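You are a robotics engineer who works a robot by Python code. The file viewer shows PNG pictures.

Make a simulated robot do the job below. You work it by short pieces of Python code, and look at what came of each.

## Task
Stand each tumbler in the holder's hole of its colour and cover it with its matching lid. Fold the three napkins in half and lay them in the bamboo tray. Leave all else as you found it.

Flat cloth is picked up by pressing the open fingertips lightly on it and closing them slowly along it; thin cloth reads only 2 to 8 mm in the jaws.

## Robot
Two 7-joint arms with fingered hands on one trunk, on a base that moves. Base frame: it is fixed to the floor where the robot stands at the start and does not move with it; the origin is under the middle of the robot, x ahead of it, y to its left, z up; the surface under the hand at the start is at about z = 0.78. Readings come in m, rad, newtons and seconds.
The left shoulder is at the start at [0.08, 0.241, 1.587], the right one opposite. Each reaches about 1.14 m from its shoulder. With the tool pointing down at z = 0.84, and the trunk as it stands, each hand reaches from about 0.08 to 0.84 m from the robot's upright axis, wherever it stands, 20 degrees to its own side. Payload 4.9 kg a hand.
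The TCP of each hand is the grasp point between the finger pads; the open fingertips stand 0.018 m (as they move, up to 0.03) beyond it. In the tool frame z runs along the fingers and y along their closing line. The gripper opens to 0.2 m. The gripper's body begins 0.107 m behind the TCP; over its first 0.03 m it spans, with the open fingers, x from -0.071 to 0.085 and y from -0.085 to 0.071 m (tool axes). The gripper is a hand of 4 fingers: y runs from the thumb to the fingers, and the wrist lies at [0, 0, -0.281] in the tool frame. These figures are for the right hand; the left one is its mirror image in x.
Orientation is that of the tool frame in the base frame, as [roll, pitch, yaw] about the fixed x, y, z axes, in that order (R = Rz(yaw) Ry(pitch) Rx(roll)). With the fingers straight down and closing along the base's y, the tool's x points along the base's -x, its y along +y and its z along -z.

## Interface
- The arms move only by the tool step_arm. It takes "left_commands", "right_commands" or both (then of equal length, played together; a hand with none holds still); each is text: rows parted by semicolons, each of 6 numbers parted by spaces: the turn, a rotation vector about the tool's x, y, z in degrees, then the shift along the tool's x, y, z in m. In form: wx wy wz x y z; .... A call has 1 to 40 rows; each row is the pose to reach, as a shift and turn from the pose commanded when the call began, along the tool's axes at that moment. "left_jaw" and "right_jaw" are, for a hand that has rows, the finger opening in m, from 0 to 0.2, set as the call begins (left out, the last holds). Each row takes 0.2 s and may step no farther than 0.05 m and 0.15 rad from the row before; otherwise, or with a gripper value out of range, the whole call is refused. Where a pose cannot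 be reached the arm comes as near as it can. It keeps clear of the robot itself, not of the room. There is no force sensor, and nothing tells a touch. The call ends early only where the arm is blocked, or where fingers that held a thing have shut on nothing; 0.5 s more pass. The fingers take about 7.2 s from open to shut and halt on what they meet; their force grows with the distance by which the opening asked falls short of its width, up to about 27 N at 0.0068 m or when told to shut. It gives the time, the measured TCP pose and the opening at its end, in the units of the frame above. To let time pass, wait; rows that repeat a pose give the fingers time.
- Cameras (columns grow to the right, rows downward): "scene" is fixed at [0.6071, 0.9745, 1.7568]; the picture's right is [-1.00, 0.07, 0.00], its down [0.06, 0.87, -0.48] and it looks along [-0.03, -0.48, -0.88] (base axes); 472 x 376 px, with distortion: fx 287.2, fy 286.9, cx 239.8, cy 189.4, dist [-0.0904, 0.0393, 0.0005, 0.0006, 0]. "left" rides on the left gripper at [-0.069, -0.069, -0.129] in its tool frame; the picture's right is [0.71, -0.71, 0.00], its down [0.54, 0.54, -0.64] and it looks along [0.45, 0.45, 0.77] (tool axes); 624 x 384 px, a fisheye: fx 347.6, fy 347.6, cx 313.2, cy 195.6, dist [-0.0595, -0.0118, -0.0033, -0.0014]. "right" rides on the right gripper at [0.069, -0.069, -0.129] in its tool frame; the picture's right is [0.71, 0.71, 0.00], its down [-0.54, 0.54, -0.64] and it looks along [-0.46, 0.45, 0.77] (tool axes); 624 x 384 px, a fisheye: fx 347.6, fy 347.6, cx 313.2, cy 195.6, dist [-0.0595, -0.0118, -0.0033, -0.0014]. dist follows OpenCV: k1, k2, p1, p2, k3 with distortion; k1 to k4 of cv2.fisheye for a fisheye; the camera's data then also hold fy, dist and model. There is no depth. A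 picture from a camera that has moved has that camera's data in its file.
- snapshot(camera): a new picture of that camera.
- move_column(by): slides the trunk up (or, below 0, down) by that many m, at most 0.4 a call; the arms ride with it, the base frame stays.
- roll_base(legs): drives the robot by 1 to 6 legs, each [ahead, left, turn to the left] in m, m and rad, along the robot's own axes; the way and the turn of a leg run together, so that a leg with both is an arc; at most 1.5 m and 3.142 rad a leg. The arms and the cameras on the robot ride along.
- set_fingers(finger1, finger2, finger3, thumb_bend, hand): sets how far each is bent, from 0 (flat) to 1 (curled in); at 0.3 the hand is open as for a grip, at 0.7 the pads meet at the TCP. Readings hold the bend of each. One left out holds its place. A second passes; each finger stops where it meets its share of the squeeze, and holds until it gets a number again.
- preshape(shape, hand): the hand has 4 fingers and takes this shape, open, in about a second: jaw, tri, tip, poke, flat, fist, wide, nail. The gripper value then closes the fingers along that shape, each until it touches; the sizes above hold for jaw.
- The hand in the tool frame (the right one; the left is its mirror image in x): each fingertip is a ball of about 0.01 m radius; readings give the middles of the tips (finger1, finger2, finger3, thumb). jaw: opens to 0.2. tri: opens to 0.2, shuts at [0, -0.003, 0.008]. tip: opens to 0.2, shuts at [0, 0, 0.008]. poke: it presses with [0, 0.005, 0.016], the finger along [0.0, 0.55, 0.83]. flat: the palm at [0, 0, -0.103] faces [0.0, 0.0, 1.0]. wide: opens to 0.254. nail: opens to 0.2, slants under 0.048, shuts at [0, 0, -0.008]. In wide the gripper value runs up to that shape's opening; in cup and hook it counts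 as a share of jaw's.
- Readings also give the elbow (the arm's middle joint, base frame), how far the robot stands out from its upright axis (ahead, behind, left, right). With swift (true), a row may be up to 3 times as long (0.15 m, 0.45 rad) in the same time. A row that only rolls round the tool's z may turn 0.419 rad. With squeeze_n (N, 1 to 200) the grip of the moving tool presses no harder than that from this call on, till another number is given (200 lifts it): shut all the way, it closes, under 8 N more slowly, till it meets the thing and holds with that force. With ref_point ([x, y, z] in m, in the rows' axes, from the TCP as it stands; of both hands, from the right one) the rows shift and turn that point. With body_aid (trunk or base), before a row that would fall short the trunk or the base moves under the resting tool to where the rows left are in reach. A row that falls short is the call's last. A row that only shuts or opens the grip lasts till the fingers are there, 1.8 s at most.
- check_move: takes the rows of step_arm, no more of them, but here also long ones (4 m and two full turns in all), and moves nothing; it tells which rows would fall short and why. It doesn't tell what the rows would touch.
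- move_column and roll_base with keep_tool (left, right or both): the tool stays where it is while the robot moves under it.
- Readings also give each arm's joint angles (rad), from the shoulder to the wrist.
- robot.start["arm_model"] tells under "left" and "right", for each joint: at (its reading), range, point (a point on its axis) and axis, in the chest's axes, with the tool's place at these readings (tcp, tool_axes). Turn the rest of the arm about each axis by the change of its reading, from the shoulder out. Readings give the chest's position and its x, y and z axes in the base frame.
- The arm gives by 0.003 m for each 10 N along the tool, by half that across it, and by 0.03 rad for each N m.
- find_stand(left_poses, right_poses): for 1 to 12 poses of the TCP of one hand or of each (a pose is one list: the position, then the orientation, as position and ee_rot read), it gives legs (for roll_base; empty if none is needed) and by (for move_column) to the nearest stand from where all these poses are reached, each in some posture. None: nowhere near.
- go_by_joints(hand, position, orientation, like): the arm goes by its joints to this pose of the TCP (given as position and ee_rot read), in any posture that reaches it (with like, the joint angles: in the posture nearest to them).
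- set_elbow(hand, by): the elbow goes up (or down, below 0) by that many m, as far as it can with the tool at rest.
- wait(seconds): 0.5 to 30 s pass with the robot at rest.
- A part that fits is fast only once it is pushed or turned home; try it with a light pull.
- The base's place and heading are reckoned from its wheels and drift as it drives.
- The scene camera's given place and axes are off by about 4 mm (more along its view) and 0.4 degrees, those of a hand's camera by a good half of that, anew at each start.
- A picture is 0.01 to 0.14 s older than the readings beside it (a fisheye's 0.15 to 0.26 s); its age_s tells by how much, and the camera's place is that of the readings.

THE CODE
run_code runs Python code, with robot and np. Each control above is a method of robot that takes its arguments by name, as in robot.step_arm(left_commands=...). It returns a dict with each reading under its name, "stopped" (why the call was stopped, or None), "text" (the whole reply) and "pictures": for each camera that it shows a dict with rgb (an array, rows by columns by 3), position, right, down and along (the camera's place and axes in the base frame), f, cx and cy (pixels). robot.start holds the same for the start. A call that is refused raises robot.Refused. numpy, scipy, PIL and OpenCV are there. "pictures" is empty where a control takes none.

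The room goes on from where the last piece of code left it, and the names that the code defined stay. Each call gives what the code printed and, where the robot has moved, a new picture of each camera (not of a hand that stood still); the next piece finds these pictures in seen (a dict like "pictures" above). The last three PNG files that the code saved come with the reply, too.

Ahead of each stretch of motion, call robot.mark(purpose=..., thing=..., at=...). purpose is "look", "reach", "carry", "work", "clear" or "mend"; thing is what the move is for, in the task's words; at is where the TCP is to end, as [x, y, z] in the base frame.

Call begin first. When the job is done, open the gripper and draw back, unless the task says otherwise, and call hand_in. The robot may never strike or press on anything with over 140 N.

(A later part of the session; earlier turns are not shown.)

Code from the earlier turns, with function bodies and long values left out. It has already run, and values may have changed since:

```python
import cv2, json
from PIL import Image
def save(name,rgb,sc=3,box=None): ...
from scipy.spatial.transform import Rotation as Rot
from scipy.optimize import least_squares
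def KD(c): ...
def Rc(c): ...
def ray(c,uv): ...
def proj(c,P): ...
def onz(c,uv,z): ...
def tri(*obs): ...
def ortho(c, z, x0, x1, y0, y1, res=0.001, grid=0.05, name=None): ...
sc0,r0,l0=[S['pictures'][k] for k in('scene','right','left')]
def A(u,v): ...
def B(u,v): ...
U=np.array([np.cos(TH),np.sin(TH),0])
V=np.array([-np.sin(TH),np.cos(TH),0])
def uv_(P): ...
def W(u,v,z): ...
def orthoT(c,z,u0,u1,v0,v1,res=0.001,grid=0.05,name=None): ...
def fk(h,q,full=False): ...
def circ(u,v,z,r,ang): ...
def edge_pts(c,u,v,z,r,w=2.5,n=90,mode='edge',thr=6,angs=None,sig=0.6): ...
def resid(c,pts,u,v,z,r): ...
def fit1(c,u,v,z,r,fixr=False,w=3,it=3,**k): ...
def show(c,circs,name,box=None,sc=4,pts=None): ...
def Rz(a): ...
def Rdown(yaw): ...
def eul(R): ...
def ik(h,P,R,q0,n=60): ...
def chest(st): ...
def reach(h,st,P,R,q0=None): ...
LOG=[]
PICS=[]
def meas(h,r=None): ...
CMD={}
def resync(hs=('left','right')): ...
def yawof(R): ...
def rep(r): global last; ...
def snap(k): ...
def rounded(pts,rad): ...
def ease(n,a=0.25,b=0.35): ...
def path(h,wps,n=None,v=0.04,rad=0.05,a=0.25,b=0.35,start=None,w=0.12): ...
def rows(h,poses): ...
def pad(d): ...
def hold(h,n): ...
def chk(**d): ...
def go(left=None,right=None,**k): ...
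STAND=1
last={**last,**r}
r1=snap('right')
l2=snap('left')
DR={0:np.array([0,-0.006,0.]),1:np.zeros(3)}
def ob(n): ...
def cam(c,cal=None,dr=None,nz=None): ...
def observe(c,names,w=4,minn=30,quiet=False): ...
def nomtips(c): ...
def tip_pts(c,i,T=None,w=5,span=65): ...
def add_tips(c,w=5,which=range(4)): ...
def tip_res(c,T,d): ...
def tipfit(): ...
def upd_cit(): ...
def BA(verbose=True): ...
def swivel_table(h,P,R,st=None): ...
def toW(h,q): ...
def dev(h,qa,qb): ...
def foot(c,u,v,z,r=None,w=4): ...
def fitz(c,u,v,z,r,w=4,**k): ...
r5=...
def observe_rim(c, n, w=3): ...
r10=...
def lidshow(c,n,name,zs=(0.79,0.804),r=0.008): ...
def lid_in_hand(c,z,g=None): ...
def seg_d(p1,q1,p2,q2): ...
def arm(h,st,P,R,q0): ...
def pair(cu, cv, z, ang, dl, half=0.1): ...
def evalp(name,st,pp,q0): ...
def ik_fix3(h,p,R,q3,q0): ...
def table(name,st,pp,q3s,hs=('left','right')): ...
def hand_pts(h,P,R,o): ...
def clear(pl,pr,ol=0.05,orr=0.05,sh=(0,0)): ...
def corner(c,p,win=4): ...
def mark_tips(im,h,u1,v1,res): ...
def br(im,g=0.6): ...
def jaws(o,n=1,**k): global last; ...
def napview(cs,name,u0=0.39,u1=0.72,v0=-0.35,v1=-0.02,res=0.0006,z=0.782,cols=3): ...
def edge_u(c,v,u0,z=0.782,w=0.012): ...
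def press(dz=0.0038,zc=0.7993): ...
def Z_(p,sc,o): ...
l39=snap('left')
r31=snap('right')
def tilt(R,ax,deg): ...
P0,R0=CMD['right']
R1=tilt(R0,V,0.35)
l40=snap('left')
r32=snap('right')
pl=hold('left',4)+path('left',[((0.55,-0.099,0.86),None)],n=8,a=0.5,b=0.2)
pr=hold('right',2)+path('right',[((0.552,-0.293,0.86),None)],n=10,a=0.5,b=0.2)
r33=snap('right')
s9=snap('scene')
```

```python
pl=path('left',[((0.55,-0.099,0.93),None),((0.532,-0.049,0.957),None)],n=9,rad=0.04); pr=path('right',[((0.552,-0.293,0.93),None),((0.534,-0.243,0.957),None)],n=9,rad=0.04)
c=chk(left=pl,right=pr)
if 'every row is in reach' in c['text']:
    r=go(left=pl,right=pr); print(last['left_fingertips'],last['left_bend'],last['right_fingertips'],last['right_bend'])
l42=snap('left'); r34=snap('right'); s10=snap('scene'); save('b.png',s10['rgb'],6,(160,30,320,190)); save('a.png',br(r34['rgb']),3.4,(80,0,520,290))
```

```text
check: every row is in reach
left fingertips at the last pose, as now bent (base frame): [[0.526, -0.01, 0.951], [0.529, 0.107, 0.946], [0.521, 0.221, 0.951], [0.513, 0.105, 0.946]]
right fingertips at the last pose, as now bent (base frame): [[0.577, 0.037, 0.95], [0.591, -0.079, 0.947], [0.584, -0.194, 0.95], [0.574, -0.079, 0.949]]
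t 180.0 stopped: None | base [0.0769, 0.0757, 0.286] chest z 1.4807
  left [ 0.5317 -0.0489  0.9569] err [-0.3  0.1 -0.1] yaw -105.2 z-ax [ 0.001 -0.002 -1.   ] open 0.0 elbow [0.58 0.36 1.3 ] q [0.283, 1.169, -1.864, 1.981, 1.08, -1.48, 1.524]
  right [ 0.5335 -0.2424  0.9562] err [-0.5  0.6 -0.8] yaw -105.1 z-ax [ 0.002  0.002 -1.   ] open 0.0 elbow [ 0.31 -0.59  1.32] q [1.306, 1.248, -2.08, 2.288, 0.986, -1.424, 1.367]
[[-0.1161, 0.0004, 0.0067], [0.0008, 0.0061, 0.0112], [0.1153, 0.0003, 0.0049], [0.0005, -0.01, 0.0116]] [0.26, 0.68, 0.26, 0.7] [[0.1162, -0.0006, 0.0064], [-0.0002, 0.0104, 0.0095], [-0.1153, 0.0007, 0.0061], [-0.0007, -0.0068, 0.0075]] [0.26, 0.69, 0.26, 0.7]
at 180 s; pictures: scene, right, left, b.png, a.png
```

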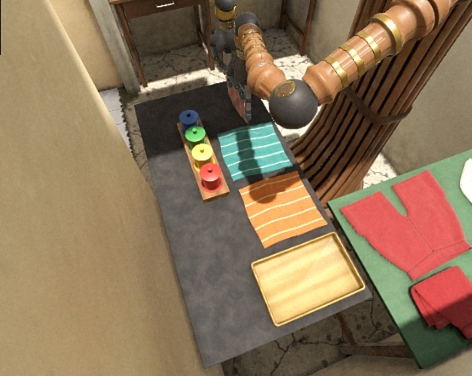

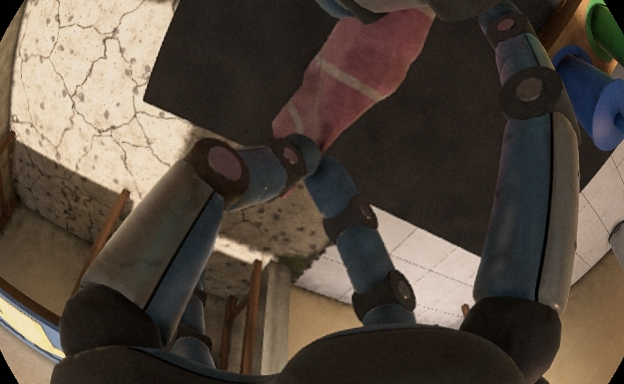

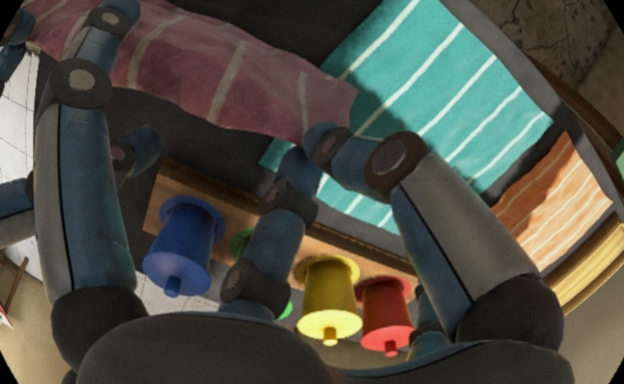

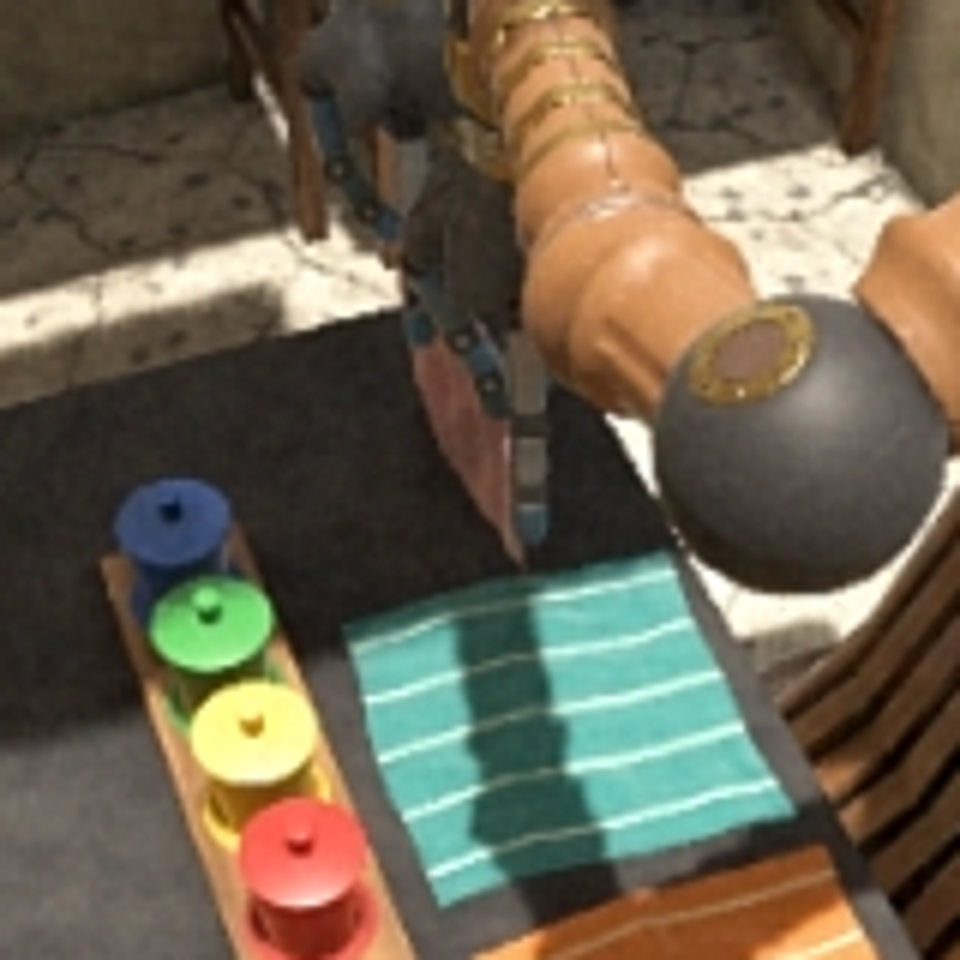

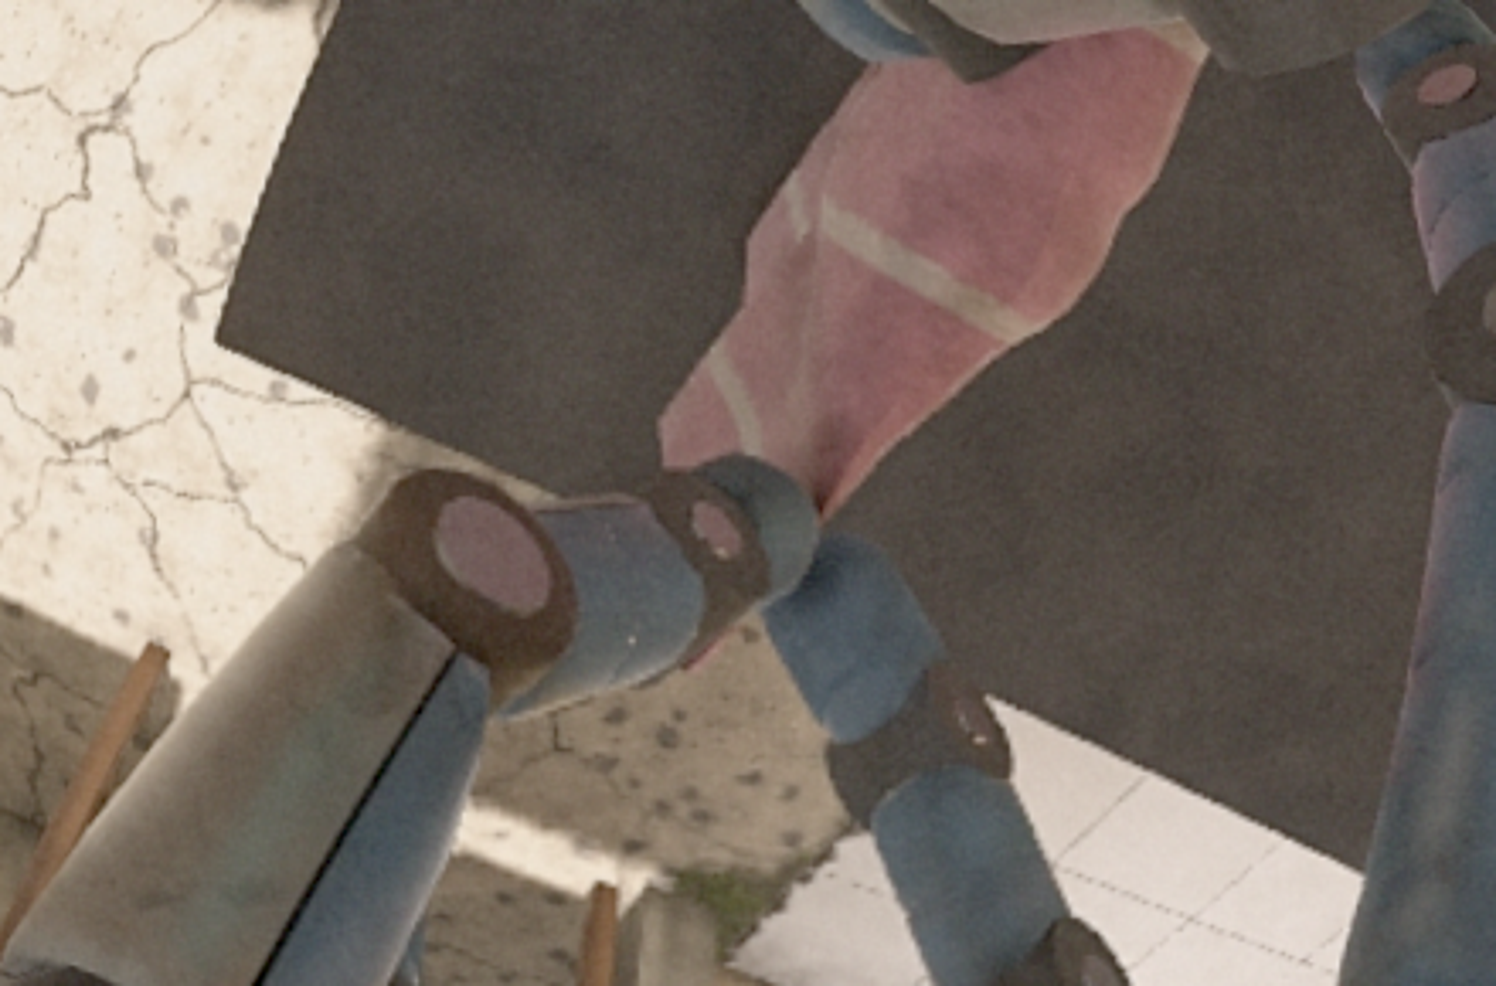

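```python
def onv(c,p,v):
    d=ray(c,p); t=(v-c['position']@V)/(d@V); return uv_(c['position']+t*d)
for v in(-0.03,-0.02,-0.01): print(onv(cam(s10),Z_((525,565),6,(160,30)),v))
robot.mark(purpose='carry',thing='purple napkin',at=[float(x) for x in W(0.676,0.69,0.815)])
def roll(leg):
    global STAND
    b0=np.array(last['robot x, y, heading']); m0={h:meas(h) for h in CMD}
    r=robot.roll_base(legs=[leg]); STAND+=1; DR[STAND]=DR[STAND-1].copy()
    for h in CMD:
        P,R=meas(h,r); Q=R@m0[h][1].T; Q=Rz(np.degrees(np.arctan2(Q[1,0],Q[0,0]))); CMD[h]=(P+Q@(CMD[h][0]-m0[h][0]),Q@CMD[h][1])
    rep(r); return r
r=roll([0.0153,0.0274,1.0178]); print(last['left_bend'],last['right_bend'])
l43=snap('left'); r35=snap('right'); s11=snap('scene'); save('a.png',s11['rgb'],5,(160,90,380,330))
```

```text
[ 0.5245 -0.03    0.8029]
[ 0.5288 -0.02    0.8151]
[ 0.5332 -0.01    0.8272]
t 184.2 stopped: None | base [0.071, 0.0987, 1.276] chest z 1.4807
  left [0.4148 0.3923 0.9569] err [-0.2 -0.3 -0.1] yaw -48.3 z-ax [ 0.003 -0.    -1.   ] open 0.0 elbow [0.1  0.66 1.3 ] q [0.281, 1.169, -1.864, 1.981, 1.08, -1.48, 1.522]
  right [0.578  0.2885 0.9567] err [-0.7 -0.1 -0.8] yaw -48.2 z-ax [-0.003  0.003 -1.   ] open 0.0 elbow [ 0.75 -0.08  1.32] q [1.304, 1.25, -2.08, 2.288, 0.988, -1.426, 1.367]
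[0.26, 0.68, 0.26, 0.7] [0.15, 0.7, 0.15, 0.7]
at 185 s; pictures: scene, right, left, a.png
```

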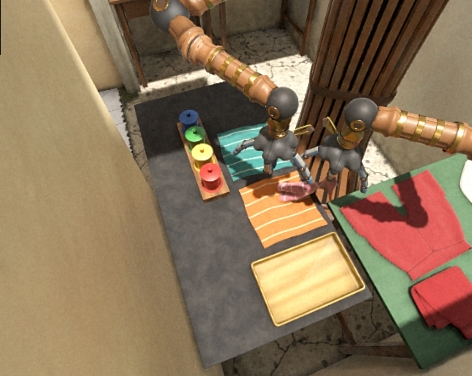

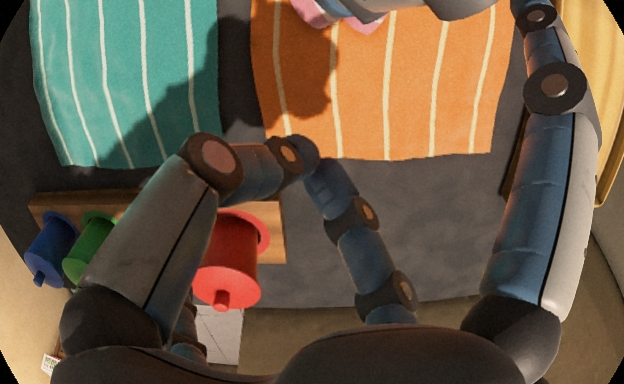

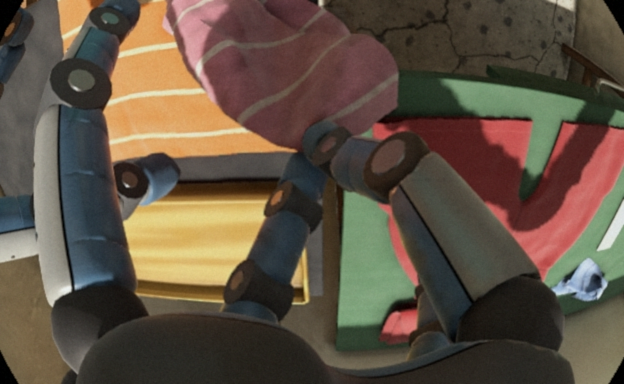

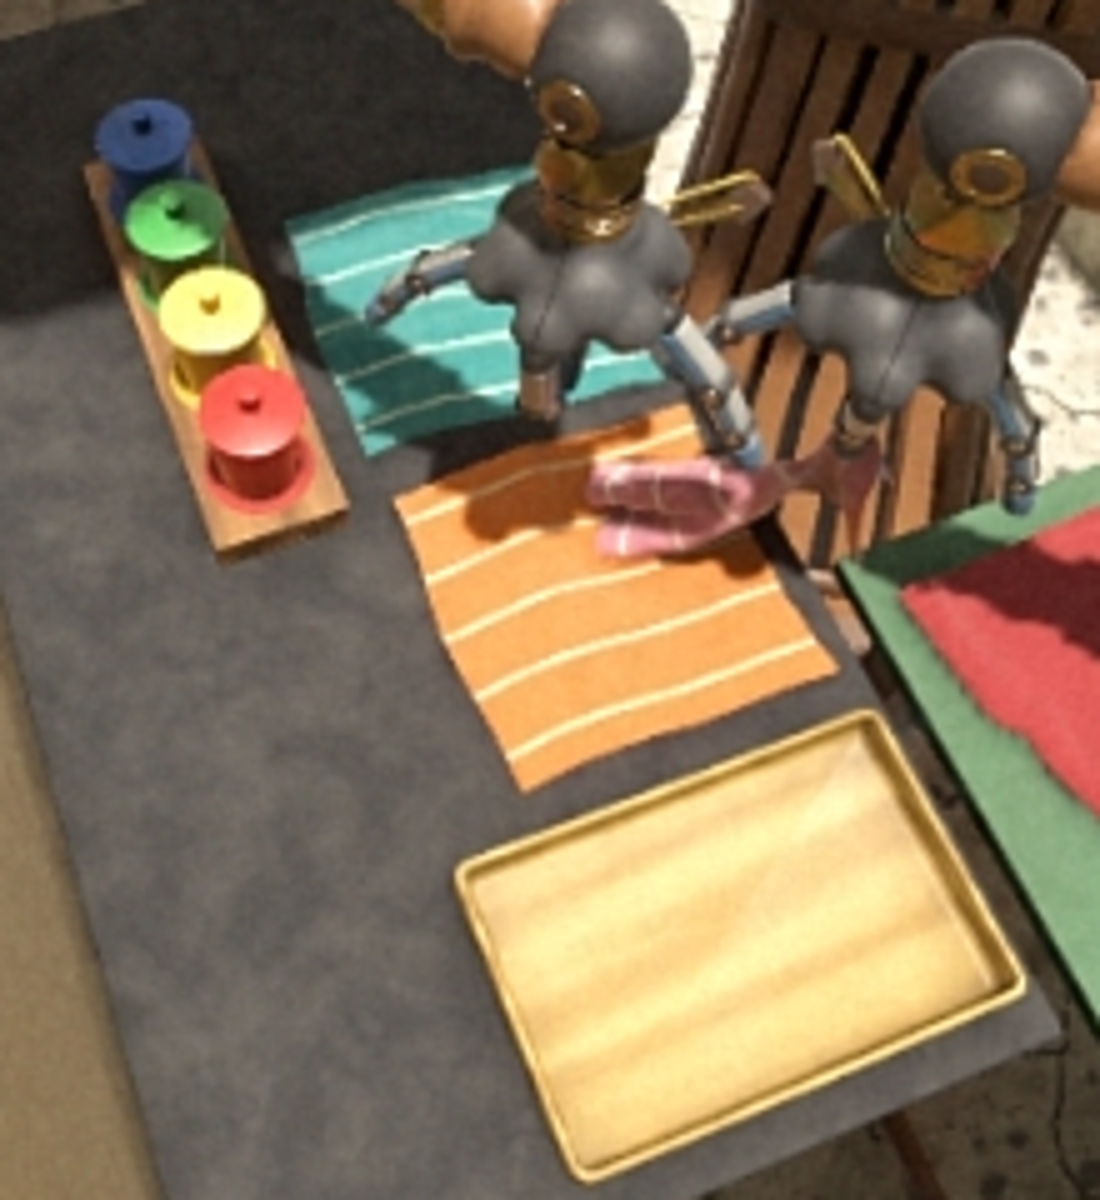

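```python
l43=snap('left'); r35=snap('right'); s11=snap('scene')
save('a.png',s11['rgb'],12,(262,150,362,230)); save('b.png',br(l43['rgb'],0.8),4,(110,0,460,220)); save('c.png',br(r35['rgb'],0.8),2.5)
print(last['left_fingertips'],last['right_fingertips'])
```

```text
[[-0.1161, 0.0004, 0.0067], [0.0049, 0.0052, 0.0114], [0.1153, 0.0003, 0.0049], [0.0001, -0.0095, 0.0107]] [[0.1316, 0.0007, -0.0027], [-0.0002, 0.0086, 0.008], [-0.1324, 0.0002, -0.002], [0.0008, -0.0075, 0.007]]
at 185 s; pictures: a.png, b.png, c.png
```

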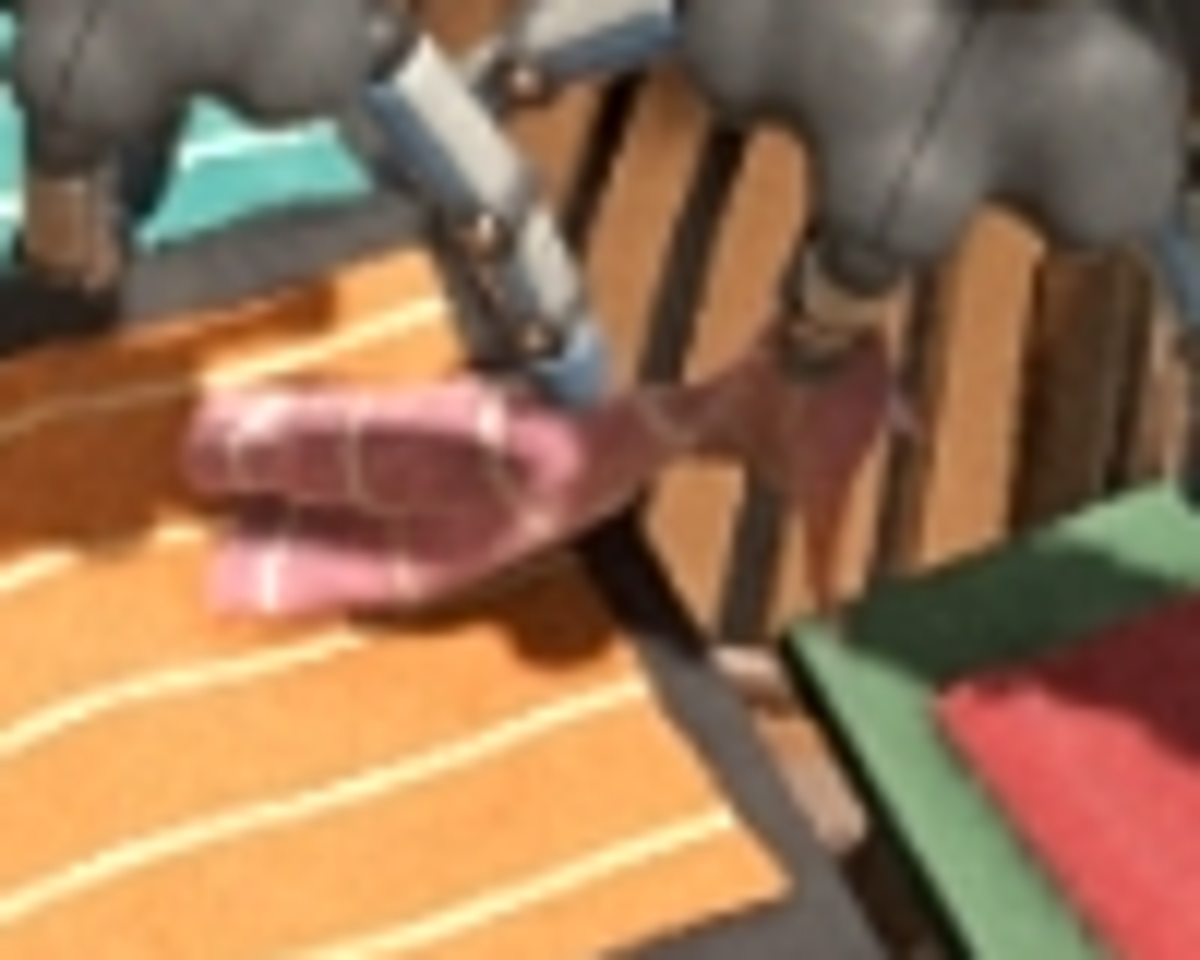

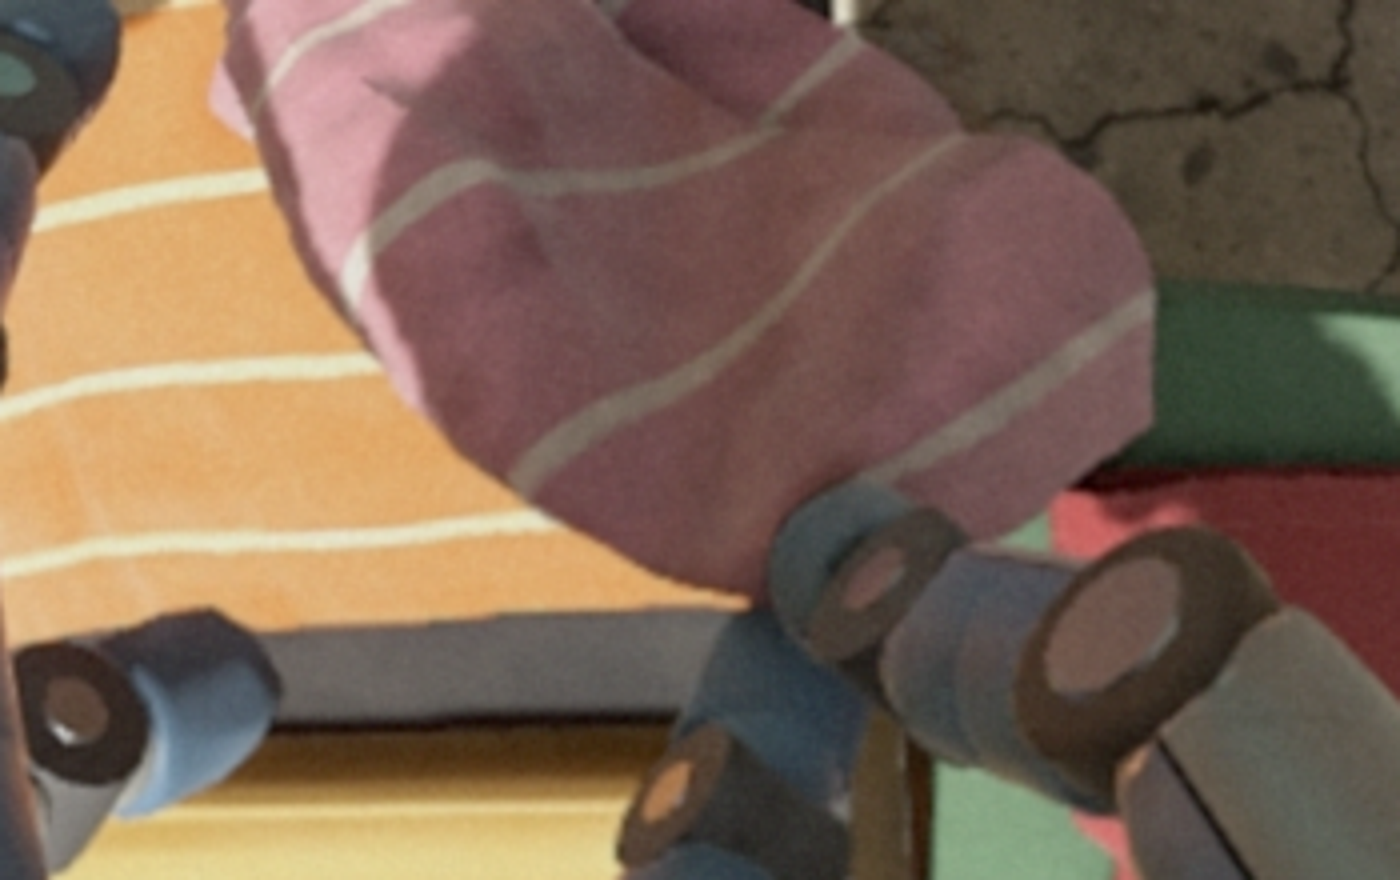

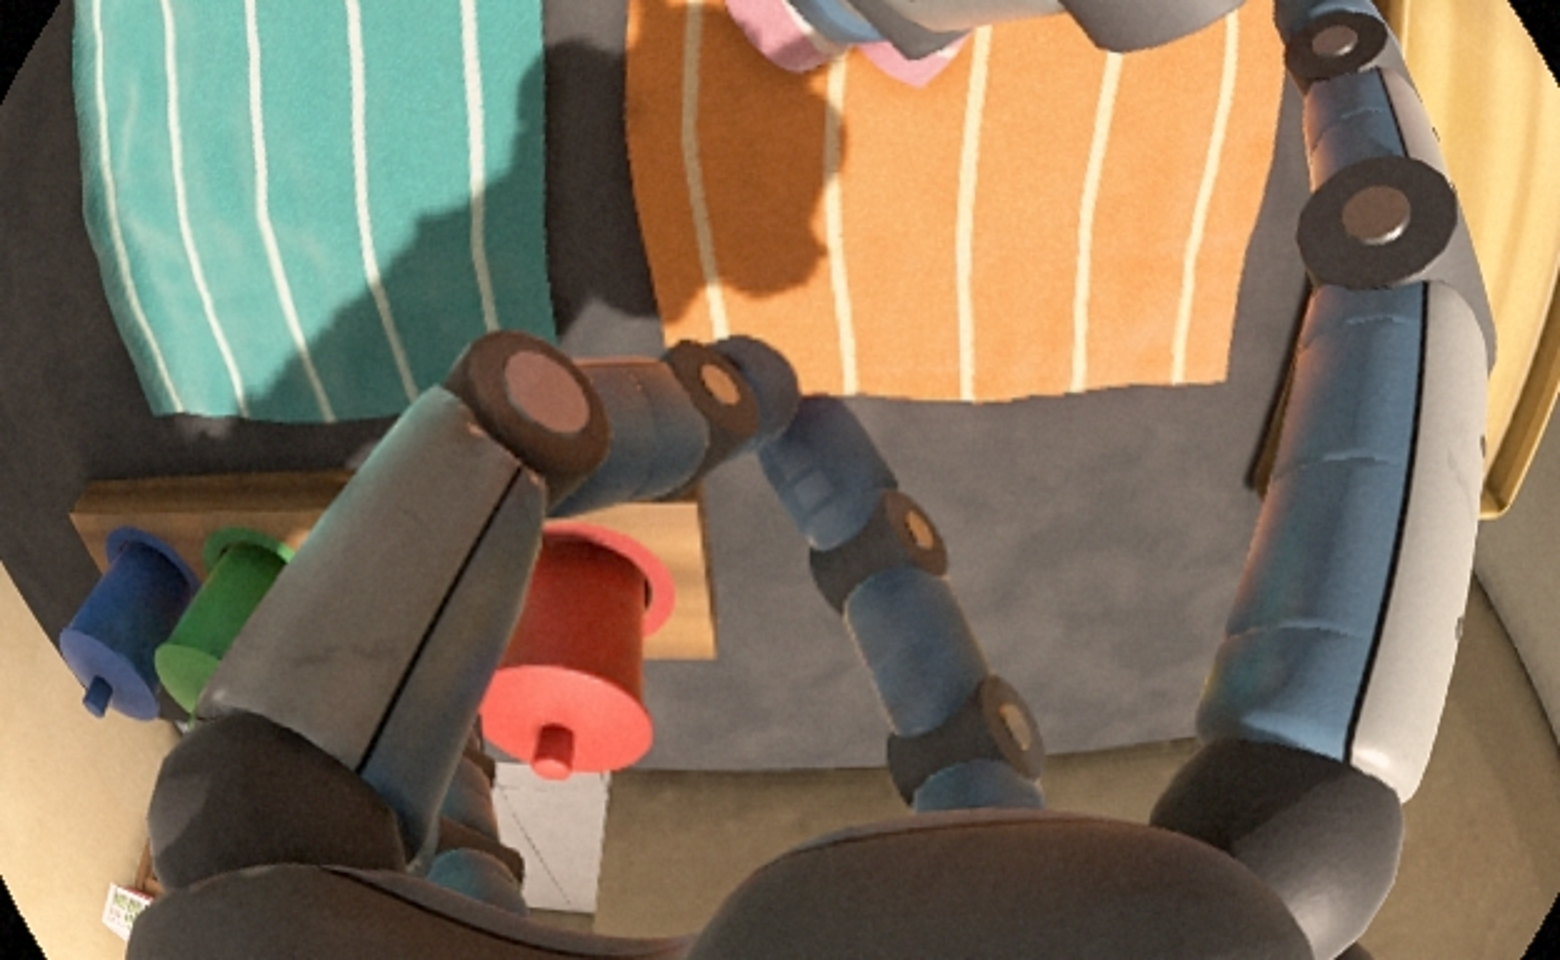

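```python
# reference points (stand 1 frame)
REFP={'hold_nl':tri((cam(r1),B(945,373)),(cam(r10),Z_((967,148),4,(160,0))))[0],'hold_fl':tri((cam(r1),B(802,486)),(cam(l2),B(961,506)))[0],'hold_nr':tri((cam(r0),B(598,328)),(cam(r5),Z_((262,143),4,(160,0))))[0],
 'or_fl':onz(cam(r1),B(1198,537),0.782),'or_fr':onz(cam(r1),B(987,297),0.782),'or_nl':onz(cam(l0),B(994,513),0.782),'te_fr':onz(cam(r0),B(823,312),0.782),'te_fl':onz(cam(r1),B(925,241),0.782)}
for k,v in REFP.items(): print(k,uv_(v))
def register(obs,st=None,lids=()):
    st=STAND if st is None else st
    def f(x):
        r=[]
        for c,p,P in obs: r+=list((onz(cam(c,dr=x),p,P[2])-P)[:2]*1000)
        return np.array(r)
    o=least_squares(f,DR[st],x_scale=0.001,loss='soft_l1'); DR[st]=o.x; print('drift',o.x,'res',np.round(o.fun,1))
register([(r35,B(699,503),REFP['hold_nl']),(r35,B(716,659),REFP['hold_fl']),(r35,B(70,514),REFP['hold_nr']),(r35,B(1227,381),REFP['or_fl']),(r35,B(153,414),REFP['te_fr'])])
def true_(P): d=DR[STAND]; return Rz(np.degrees(d[2]))@P+d[0]*U+d[1]*V
for h in CMD: print(h,'true',uv_(true_(meas(h)[0])))
for a,b in((B(795,70),Z_((190,445),12,(262,150))),(B(920,85),Z_((212,598),12,(262,150)))):
    P,e=tri((cam(r35),a),(cam(s11),b)); print(uv_(P),e)
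for n,a,b in(('crest s3',(365,270),(490,415)),('crest s4',(520,485),(650,400)),('crest s2',(265,100),(352,405))):
    P,e=tri((cam(l43),Z_(a,4,(110,0))),(cam(s11),Z_(b,12,(262,150)))); print(n,uv_(P),e)
```

```text
hold_nl [0.7137 0.2614 0.8076]
hold_fl [0.8148 0.2612 0.8097]
hold_nr [ 0.7107 -0.1382  0.8085]
or_fl [0.6722 0.5027 0.782 ]
or_fr [0.6759 0.2563 0.782 ]
or_nl [0.4195 0.5023 0.782 ]
te_fr [ 0.6649 -0.0369  0.782 ]
te_fl [0.6789 0.2103 0.782 ]
drift [ 0.0007 -0.0034  0.0247] res [-0.   0.6  1.6 -0.1  0.1 -0.3 -1.6  1.6 -0.1 -3. ]
left true [0.4057 0.3991 0.9569]
right true [0.5713 0.2993 0.9567]
[0.534  0.3063 0.8066] [0.7, 0.7]
[0.5438 0.35   0.787 ] [0.8, 0.8]
crest s3 [0.4743 0.3665 0.8857] [1.8, 1.8]
crest s4 [0.4447 0.3917 0.9181] [0.4, 0.4]
crest s2 [0.499  0.3381 0.8586] [3.6, 3.6]
at 185 s; pictures: none, as the robot has not moved
```

```python
def meas_raw(h,r=None):
    r=r or last; return np.array(r[h+'_position'],float),Rot.from_euler('xyz',r[h+'_ee_rot']).as_matrix()
def T2(P,R):
    d=DR[STAND]; Q=Rz(np.degrees(d[2])); return Q@P+d[0]*U+d[1]*V,Q@R
def told(P,R=np.eye(3)):
    d=DR[STAND]; Q=Rz(-np.degrees(d[2])); return Q@(P-d[0]*U-d[1]*V),Q@R
for h in CMD: CMD[h]=T2(*CMD[h])
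def meas(h,r=None): return T2(*meas_raw(h,r))
def snap(k):
    c=dict(robot.snapshot(camera=k)['pictures'][k]); c['name']=k; c['stand']=STAND
    if k!='scene': c['tcp']=meas_raw(k); c['tips']=np.array(last[k+'_fingertips'])
    PICS.append(c); return c
def reregister(obs):
    old={h:told(*CMD[h]) for h in CMD}; register(obs)
    for h in CMD: CMD[h]=T2(*old[h])
def mark(p,t,u,v,z): robot.mark(purpose=p,thing=t,at=[float(x) for x in told(W(u,v,z))[0]])
def hand_pts(h,P,R,o,side=0.0):
    m=1 if h=='right' else -1; segs=[]; pip=np.interp(o,[0,0.05,0.1,0.2],[0.064,0.076,0.086,0.092])
    tx,tz,px,pz=(0.146,-0.013,0.11,-0.07) if side<0.1 else (0.116,0.006,0.096,-0.06)
    for s in(1,-1):
        segs+=[((s*0.056,0,-0.135),(s*px,0,pz),0.014),((s*px,0,pz),(s*tx,0,tz),0.012)]
        segs+=[((0,s*0.056,-0.135),(0,s*pip,-0.055),0.014),((0,s*pip,-0.055),(0,s*(o/2+0.01),0.008),0.0115)]
    segs+=[((m*0.069,-0.069,-0.129),(m*0.03,-0.03,-0.2),0.02),((0,0,-0.16),(0,0,-0.281),0.06)]
    t=np.linspace(0,1,9)[:,None]; X=np.concatenate([np.array(a)*(1-t)+np.array(b)*t for a,b,_ in segs]); rr=np.repeat([s[2] for s in segs],9)
    return P+X@R.T,rr
def hh(L,Rr,ol=0,orr=0.05):
    out=[]
    for sl in(0.26,):
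        for sr in(0,0.26):
            A_,ra=hand_pts('left',*L,ol,sl); B_,rb=hand_pts('right',*Rr,orr,sr); out.append((np.linalg.norm(A_[:,None]-B_[None],axis=2)-ra[:,None]-rb[None]).min())
    return min(out)
def Ry_(R,deg): return R@Rot.from_euler('y',deg,degrees=True).as_matrix()
print([ (h,yawof(CMD[h][1]),uv_(CMD[h][0])) for h in CMD], uv_(Ry_(Rdown(-36),10)[:,2]))
res=[]
for yl in(-66,-56,-47,-36,-26,-16):
  for yr in(-61,-51,-36,-21,-11):
    for tl in(0,-15,-25):
      for tr in(0,8):
        L=(W(0.378,0.4195,0.895),Ry_(Rdown(yl),tl)); Rr=(W(0.511,0.3225,0.81),Ry_(Rdown(yr),tr))
        res.append((round(hh(L,Rr),3),yl,yr,tl,tr))
for x in sorted(res,reverse=True)[:25]: print(x)
print([x for x in res if x[1]==-47 and x[2]==-51])
```

```text
[('left', np.float64(-46.88685449561552), array([0.4059, 0.3994, 0.957 ])), ('right', np.float64(-46.772890231500725), array([0.572 , 0.2994, 0.9575]))] [-0.1405  0.1021 -0.9848]
(np.float64(0.026), -16, -21, 0, 8)
(np.float64(0.026), -16, -21, -15, 8)
(np.float64(0.025), -16, -11, -15, 8)
(np.float64(0.023), -16, -21, -25, 8)
(np.float64(0.021), -16, -11, -25, 8)
(np.float64(0.02), -16, -11, 0, 8)
(np.float64(0.017), -26, -11, 0, 8)
(np.float64(0.017), -26, -11, -15, 8)
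(np.float64(0.014), -66, -21, -25, 8)
(np.float64(0.013), -26, -11, -25, 8)
(np.float64(0.012), -16, -21, -15, 0)
(np.float64(0.012), -16, -36, -25, 8)
(np.float64(0.011), -16, -36, -15, 8)
(np.float64(0.01), -16, -11, -15, 0)
(np.float64(0.01), -16, -36, 0, 8)
(np.float64(0.01), -16, -36, -15, 0)
(np.float64(0.01), -66, -21, -15, 8)
(np.float64(0.009), -56, -36, 0, 8)
(np.float64(0.008), -16, -11, -25, 0)
(np.float64(0.008), -16, -21, -25, 0)
(np.float64(0.008), -16, -36, -25, 0)
(np.float64(0.008), -26, -21, 0, 8)
(np.float64(0.008), -26, -21, -15, 8)
(np.float64(0.008), -26, -21, -25, 8)
(np.float64(0.008), -56, -36, -15, 8)
[(np.float64(-0.011), -47, -51, 0, 0), (np.float64(0.0), -47, -51, 0, 8), (np.float64(-0.007), -47, -51, -15, 0), (np.float64(0.003), -47, -51, -15, 8), (np.float64(-0.007), -47, -51, -25, 0), (np.float64(0.001), -47, -51, -25, 8)]
at 185 s; pictures: none, as the robot has not moved
```

```python
s12=snap('scene'); l44=snap('left'); r36=snap('right')
save('s.png',s12['rgb'],3); save('l.png',l44['rgb'],2); save('r.png',r36['rgb'],2)
rep(last)
print(last['left_fingertips'],last['right_fingertips'])
print(last.keys())
```

```text
t 184.2 stopped: None | base [0.071, 0.0987, 1.276] chest z 1.4807
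  left [0.4057 0.3991 0.9569] err [-0.2 -0.3 -0.1] yaw -46.9 z-ax [ 0.003 -0.    -1.   ] open 0.0 elbow [0.1  0.66 1.3 ] q [0.281, 1.169, -1.864, 1.981, 1.08, -1.48, 1.522]
  right [0.5713 0.2993 0.9567] err [-0.7 -0.1 -0.8] yaw -46.8 z-ax [-0.003  0.003 -1.   ] open 0.0 elbow [ 0.75 -0.08  1.32] q [1.304, 1.25, -2.08, 2.288, 0.988, -1.426, 1.367]
[[-0.1161, 0.0004, 0.0067], [0.0049, 0.0052, 0.0114], [0.1153, 0.0003, 0.0049], [0.0001, -0.0095, 0.0107]] [[0.1316, 0.0007, -0.0027], [-0.0002, 0.0086, 0.008], [-0.1324, 0.0002, -0.002], [0.0008, -0.0075, 0.007]]
dict_keys(['stopped', 'text', 'clock', 'left_position', 'left_ee_rot', 'left_opening', 'left_shape', 'left_bend', 'left_fingertips', 'left_joint angles', 'left_elbow', 'right_position', 'right_ee_rot', 'right_opening', 'right_shape', 'right_bend', 'right_fingertips', 'right_joint angles', 'right_elbow', 'trunk travel left (down, up)', 'robot x, y, heading', 'stands out', 'chest position', 'chest axes', 'pictures', 'arm_model', "left joints allow a turn about the tool's z of", "right joints allow a turn about the tool's z of", 'right hand out of reach, approached as far as the arm can', 'left hand out of reach, approached as far as the arm can', 'stopped in row 1 (right hand)', 'stopped in row 1 (left hand)'])
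at 185 s; pictures: s.png, l.png, r.png
```

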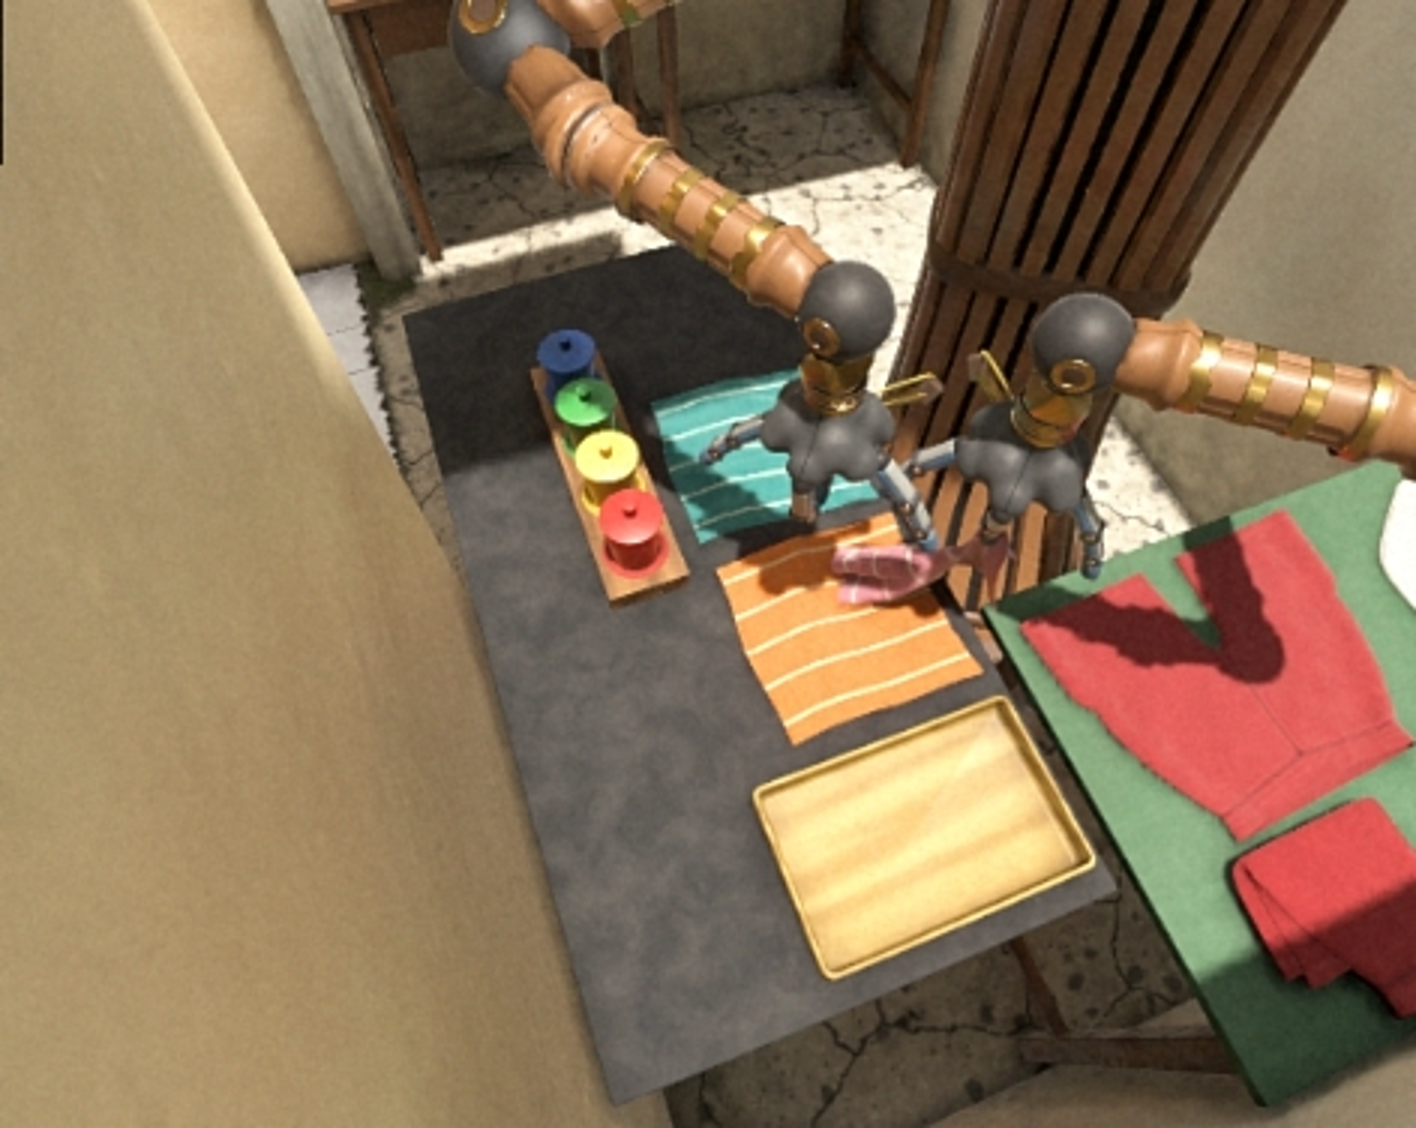

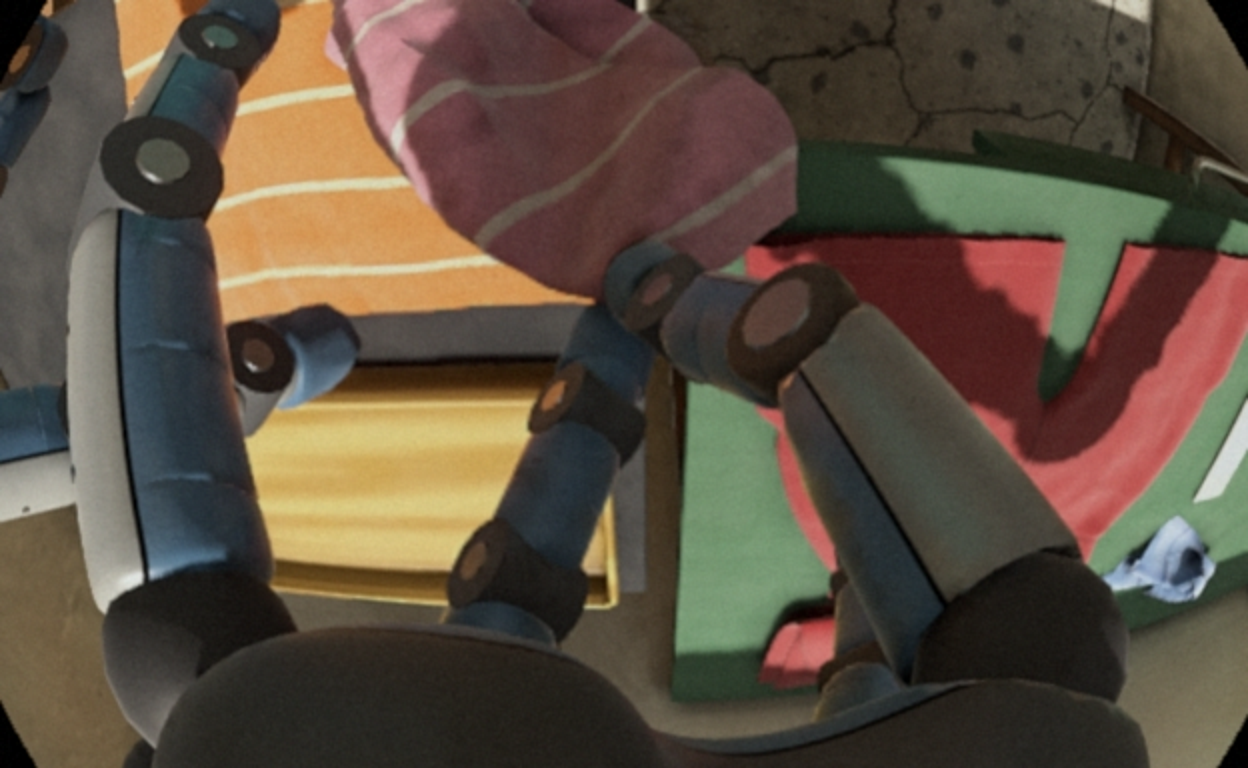

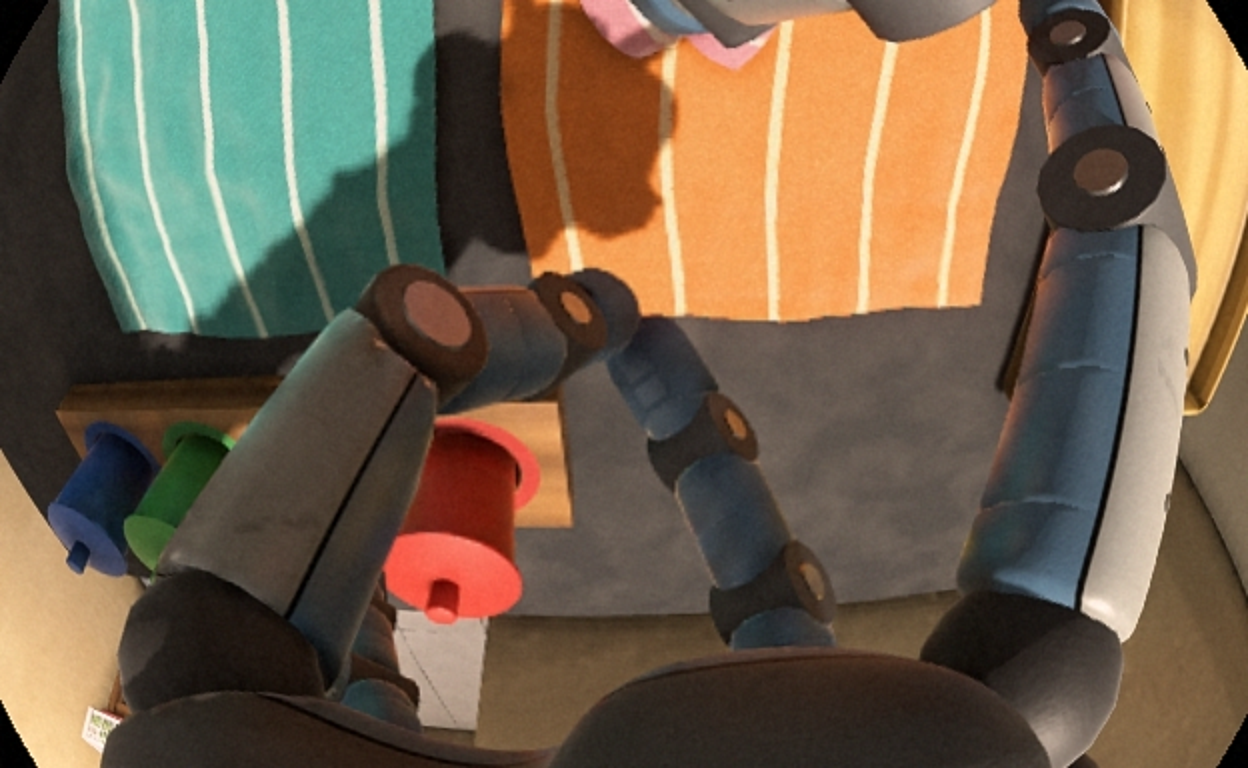

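```python
L=[(i,c) for i,c in enumerate(PICS) if c['name']=='left'][-9:]
ims=[]
for i,c in L:
    im=Image.fromarray(br(c['rgb'])).crop((200,20,440,220)).resize((480,400),Image.BICUBIC); im=np.array(im)
    cv2.putText(im,'%d z%.3f'%(i,c['tcp'][0][2]),(5,20),0,0.7,(255,255,0),2); ims.append(im)
Image.fromarray(np.vstack([np.hstack(ims[i:i+3]) for i in(0,3,6)])).save('cmpL.png')
Rr_=[(i,c) for i,c in enumerate(PICS) if c['name']=='right'][-9:]
ims=[]
for i,c in Rr_:
    im=Image.fromarray(br(c['rgb'])).crop((190,20,430,220)).resize((480,400),Image.BICUBIC); im=np.array(im)
    cv2.putText(im,'%d z%.3f'%(i,c['tcp'][0][2]),(5,20),0,0.7,(255,255,0),2); ims.append(im)
Image.fromarray(np.vstack([np.hstack(ims[i:i+3]) for i in(0,3,6)])).save('cmpR.png')
for r in LOG[-14:]:
    print(r.get('clock'),r.get('stopped'),np.round(r['left_position'][2],4),r['left_opening'],r['left_fingertips'][1],r['left_fingertips'][3],r['left_bend'],'|',np.round(r['right_position'][2],4),r['right_fingertips'][1],r['right_fingertips'][3],r['right_bend'])
```

```text
151.4 None 0.7996 0.0546 [0.0003, 0.0379, 0.0083] [-0.0005, -0.0371, 0.0074] [0.0, 0.59, 0.0, 0.59] | 0.8018 [0.0009, 0.0038, 0.0107] [-0.0007, -0.0088, 0.0096] [0.26, 0.69, 0.26, 0.7]
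153.9 None 0.7994 0.0555 [-0.0006, 0.0373, 0.0077] [-0.0005, -0.0371, 0.0074] [0.0, 0.59, 0.0, 0.59] | 0.8018 [0.0009, 0.0038, 0.0107] [-0.0007, -0.0088, 0.0096] [0.26, 0.69, 0.26, 0.7]
156.0 None 0.7992 0.0565 [-0.0006, 0.0373, 0.0077] [-0.0005, -0.0371, 0.0074] [0.0, 0.59, 0.0, 0.58] | 0.8018 [0.0009, 0.0038, 0.0107] [-0.0007, -0.0088, 0.0096] [0.26, 0.69, 0.26, 0.7]
158.3 None 0.7996 0.0552 [-0.0006, 0.0381, 0.0078] [-0.0005, -0.0371, 0.0074] [0.0, 0.59, 0.0, 0.59] | 0.8018 [0.0009, 0.0038, 0.0107] [-0.0007, -0.0088, 0.0096] [0.26, 0.69, 0.26, 0.7]
160.6 None 0.7999 0.0543 [-0.0003, 0.0374, 0.0081] [-0.0005, -0.0371, 0.0074] [0.0, 0.59, 0.0, 0.59] | 0.8018 [0.0009, 0.0038, 0.0107] [-0.0007, -0.0088, 0.0096] [0.26, 0.69, 0.26, 0.7]
161.4 None 0.8 0.0609 [-0.0004, 0.0394, 0.0073] [0.0006, -0.0413, 0.0077] [0.0, 0.58, 0.0, 0.58] | 0.8018 [0.0009, 0.0038, 0.0107] [-0.0007, -0.0088, 0.0096] [0.26, 0.69, 0.26, 0.7]
166.0 None 0.802 0.0 [0.0008, 0.0061, 0.0112] [0.0005, -0.01, 0.0116] [0.26, 0.68, 0.26, 0.7] | 0.8018 [0.0009, 0.0038, 0.0107] [-0.0007, -0.0088, 0.0096] [0.26, 0.69, 0.26, 0.7]
167.8 None 0.85 0.0 [0.0008, 0.0061, 0.0112] [0.0005, -0.01, 0.0116] [0.26, 0.68, 0.26, 0.7] | 0.8505 [0.0006, 0.0092, 0.0106] [0.0001, -0.0079, 0.0089] [0.11, 0.69, 0.12, 0.7]
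171.8 None 0.8276 0.0 [0.0008, 0.0061, 0.0112] [0.0005, -0.01, 0.0116] [0.26, 0.68, 0.26, 0.7] | 0.8003 [-0.001, 0.0408, 0.008] [0.0002, -0.0417, 0.0083] [0.0, 0.58, 0.0, 0.57]
174.7 None 0.8276 0.0 [0.0008, 0.0061, 0.0112] [0.0005, -0.01, 0.0116] [0.26, 0.68, 0.26, 0.7] | 0.8018 [-0.0002, 0.0104, 0.0095] [-0.0007, -0.0068, 0.0075] [0.12, 0.69, 0.11, 0.7]
177.7 None 0.8597 0.0 [0.0008, 0.0061, 0.0112] [0.0005, -0.01, 0.0116] [0.26, 0.68, 0.26, 0.7] | 0.8599 [-0.0002, 0.0104, 0.0095] [-0.0007, -0.0068, 0.0075] [0.26, 0.69, 0.26, 0.7]
180.0 None 0.9569 0.0 [0.0008, 0.0061, 0.0112] [0.0005, -0.01, 0.0116] [0.26, 0.68, 0.26, 0.7] | 0.9562 [-0.0002, 0.0104, 0.0095] [-0.0007, -0.0068, 0.0075] [0.26, 0.69, 0.26, 0.7]
184.2 None 0.9569 0.0 [0.0049, 0.0052, 0.0114] [0.0001, -0.0095, 0.0107] [0.26, 0.68, 0.26, 0.7] | 0.9567 [-0.0002, 0.0086, 0.008] [0.0008, -0.0075, 0.007] [0.15, 0.7, 0.15, 0.7]
184.2 None 0.9569 0.0 [0.0049, 0.0052, 0.0114] [0.0001, -0.0095, 0.0107] [0.26, 0.68, 0.26, 0.7] | 0.9567 [-0.0002, 0.0086, 0.008] [0.0008, -0.0075, 0.007] [0.15, 0.7, 0.15, 0.7]
at 185 s; pictures: cmpL.png, cmpR.png
```

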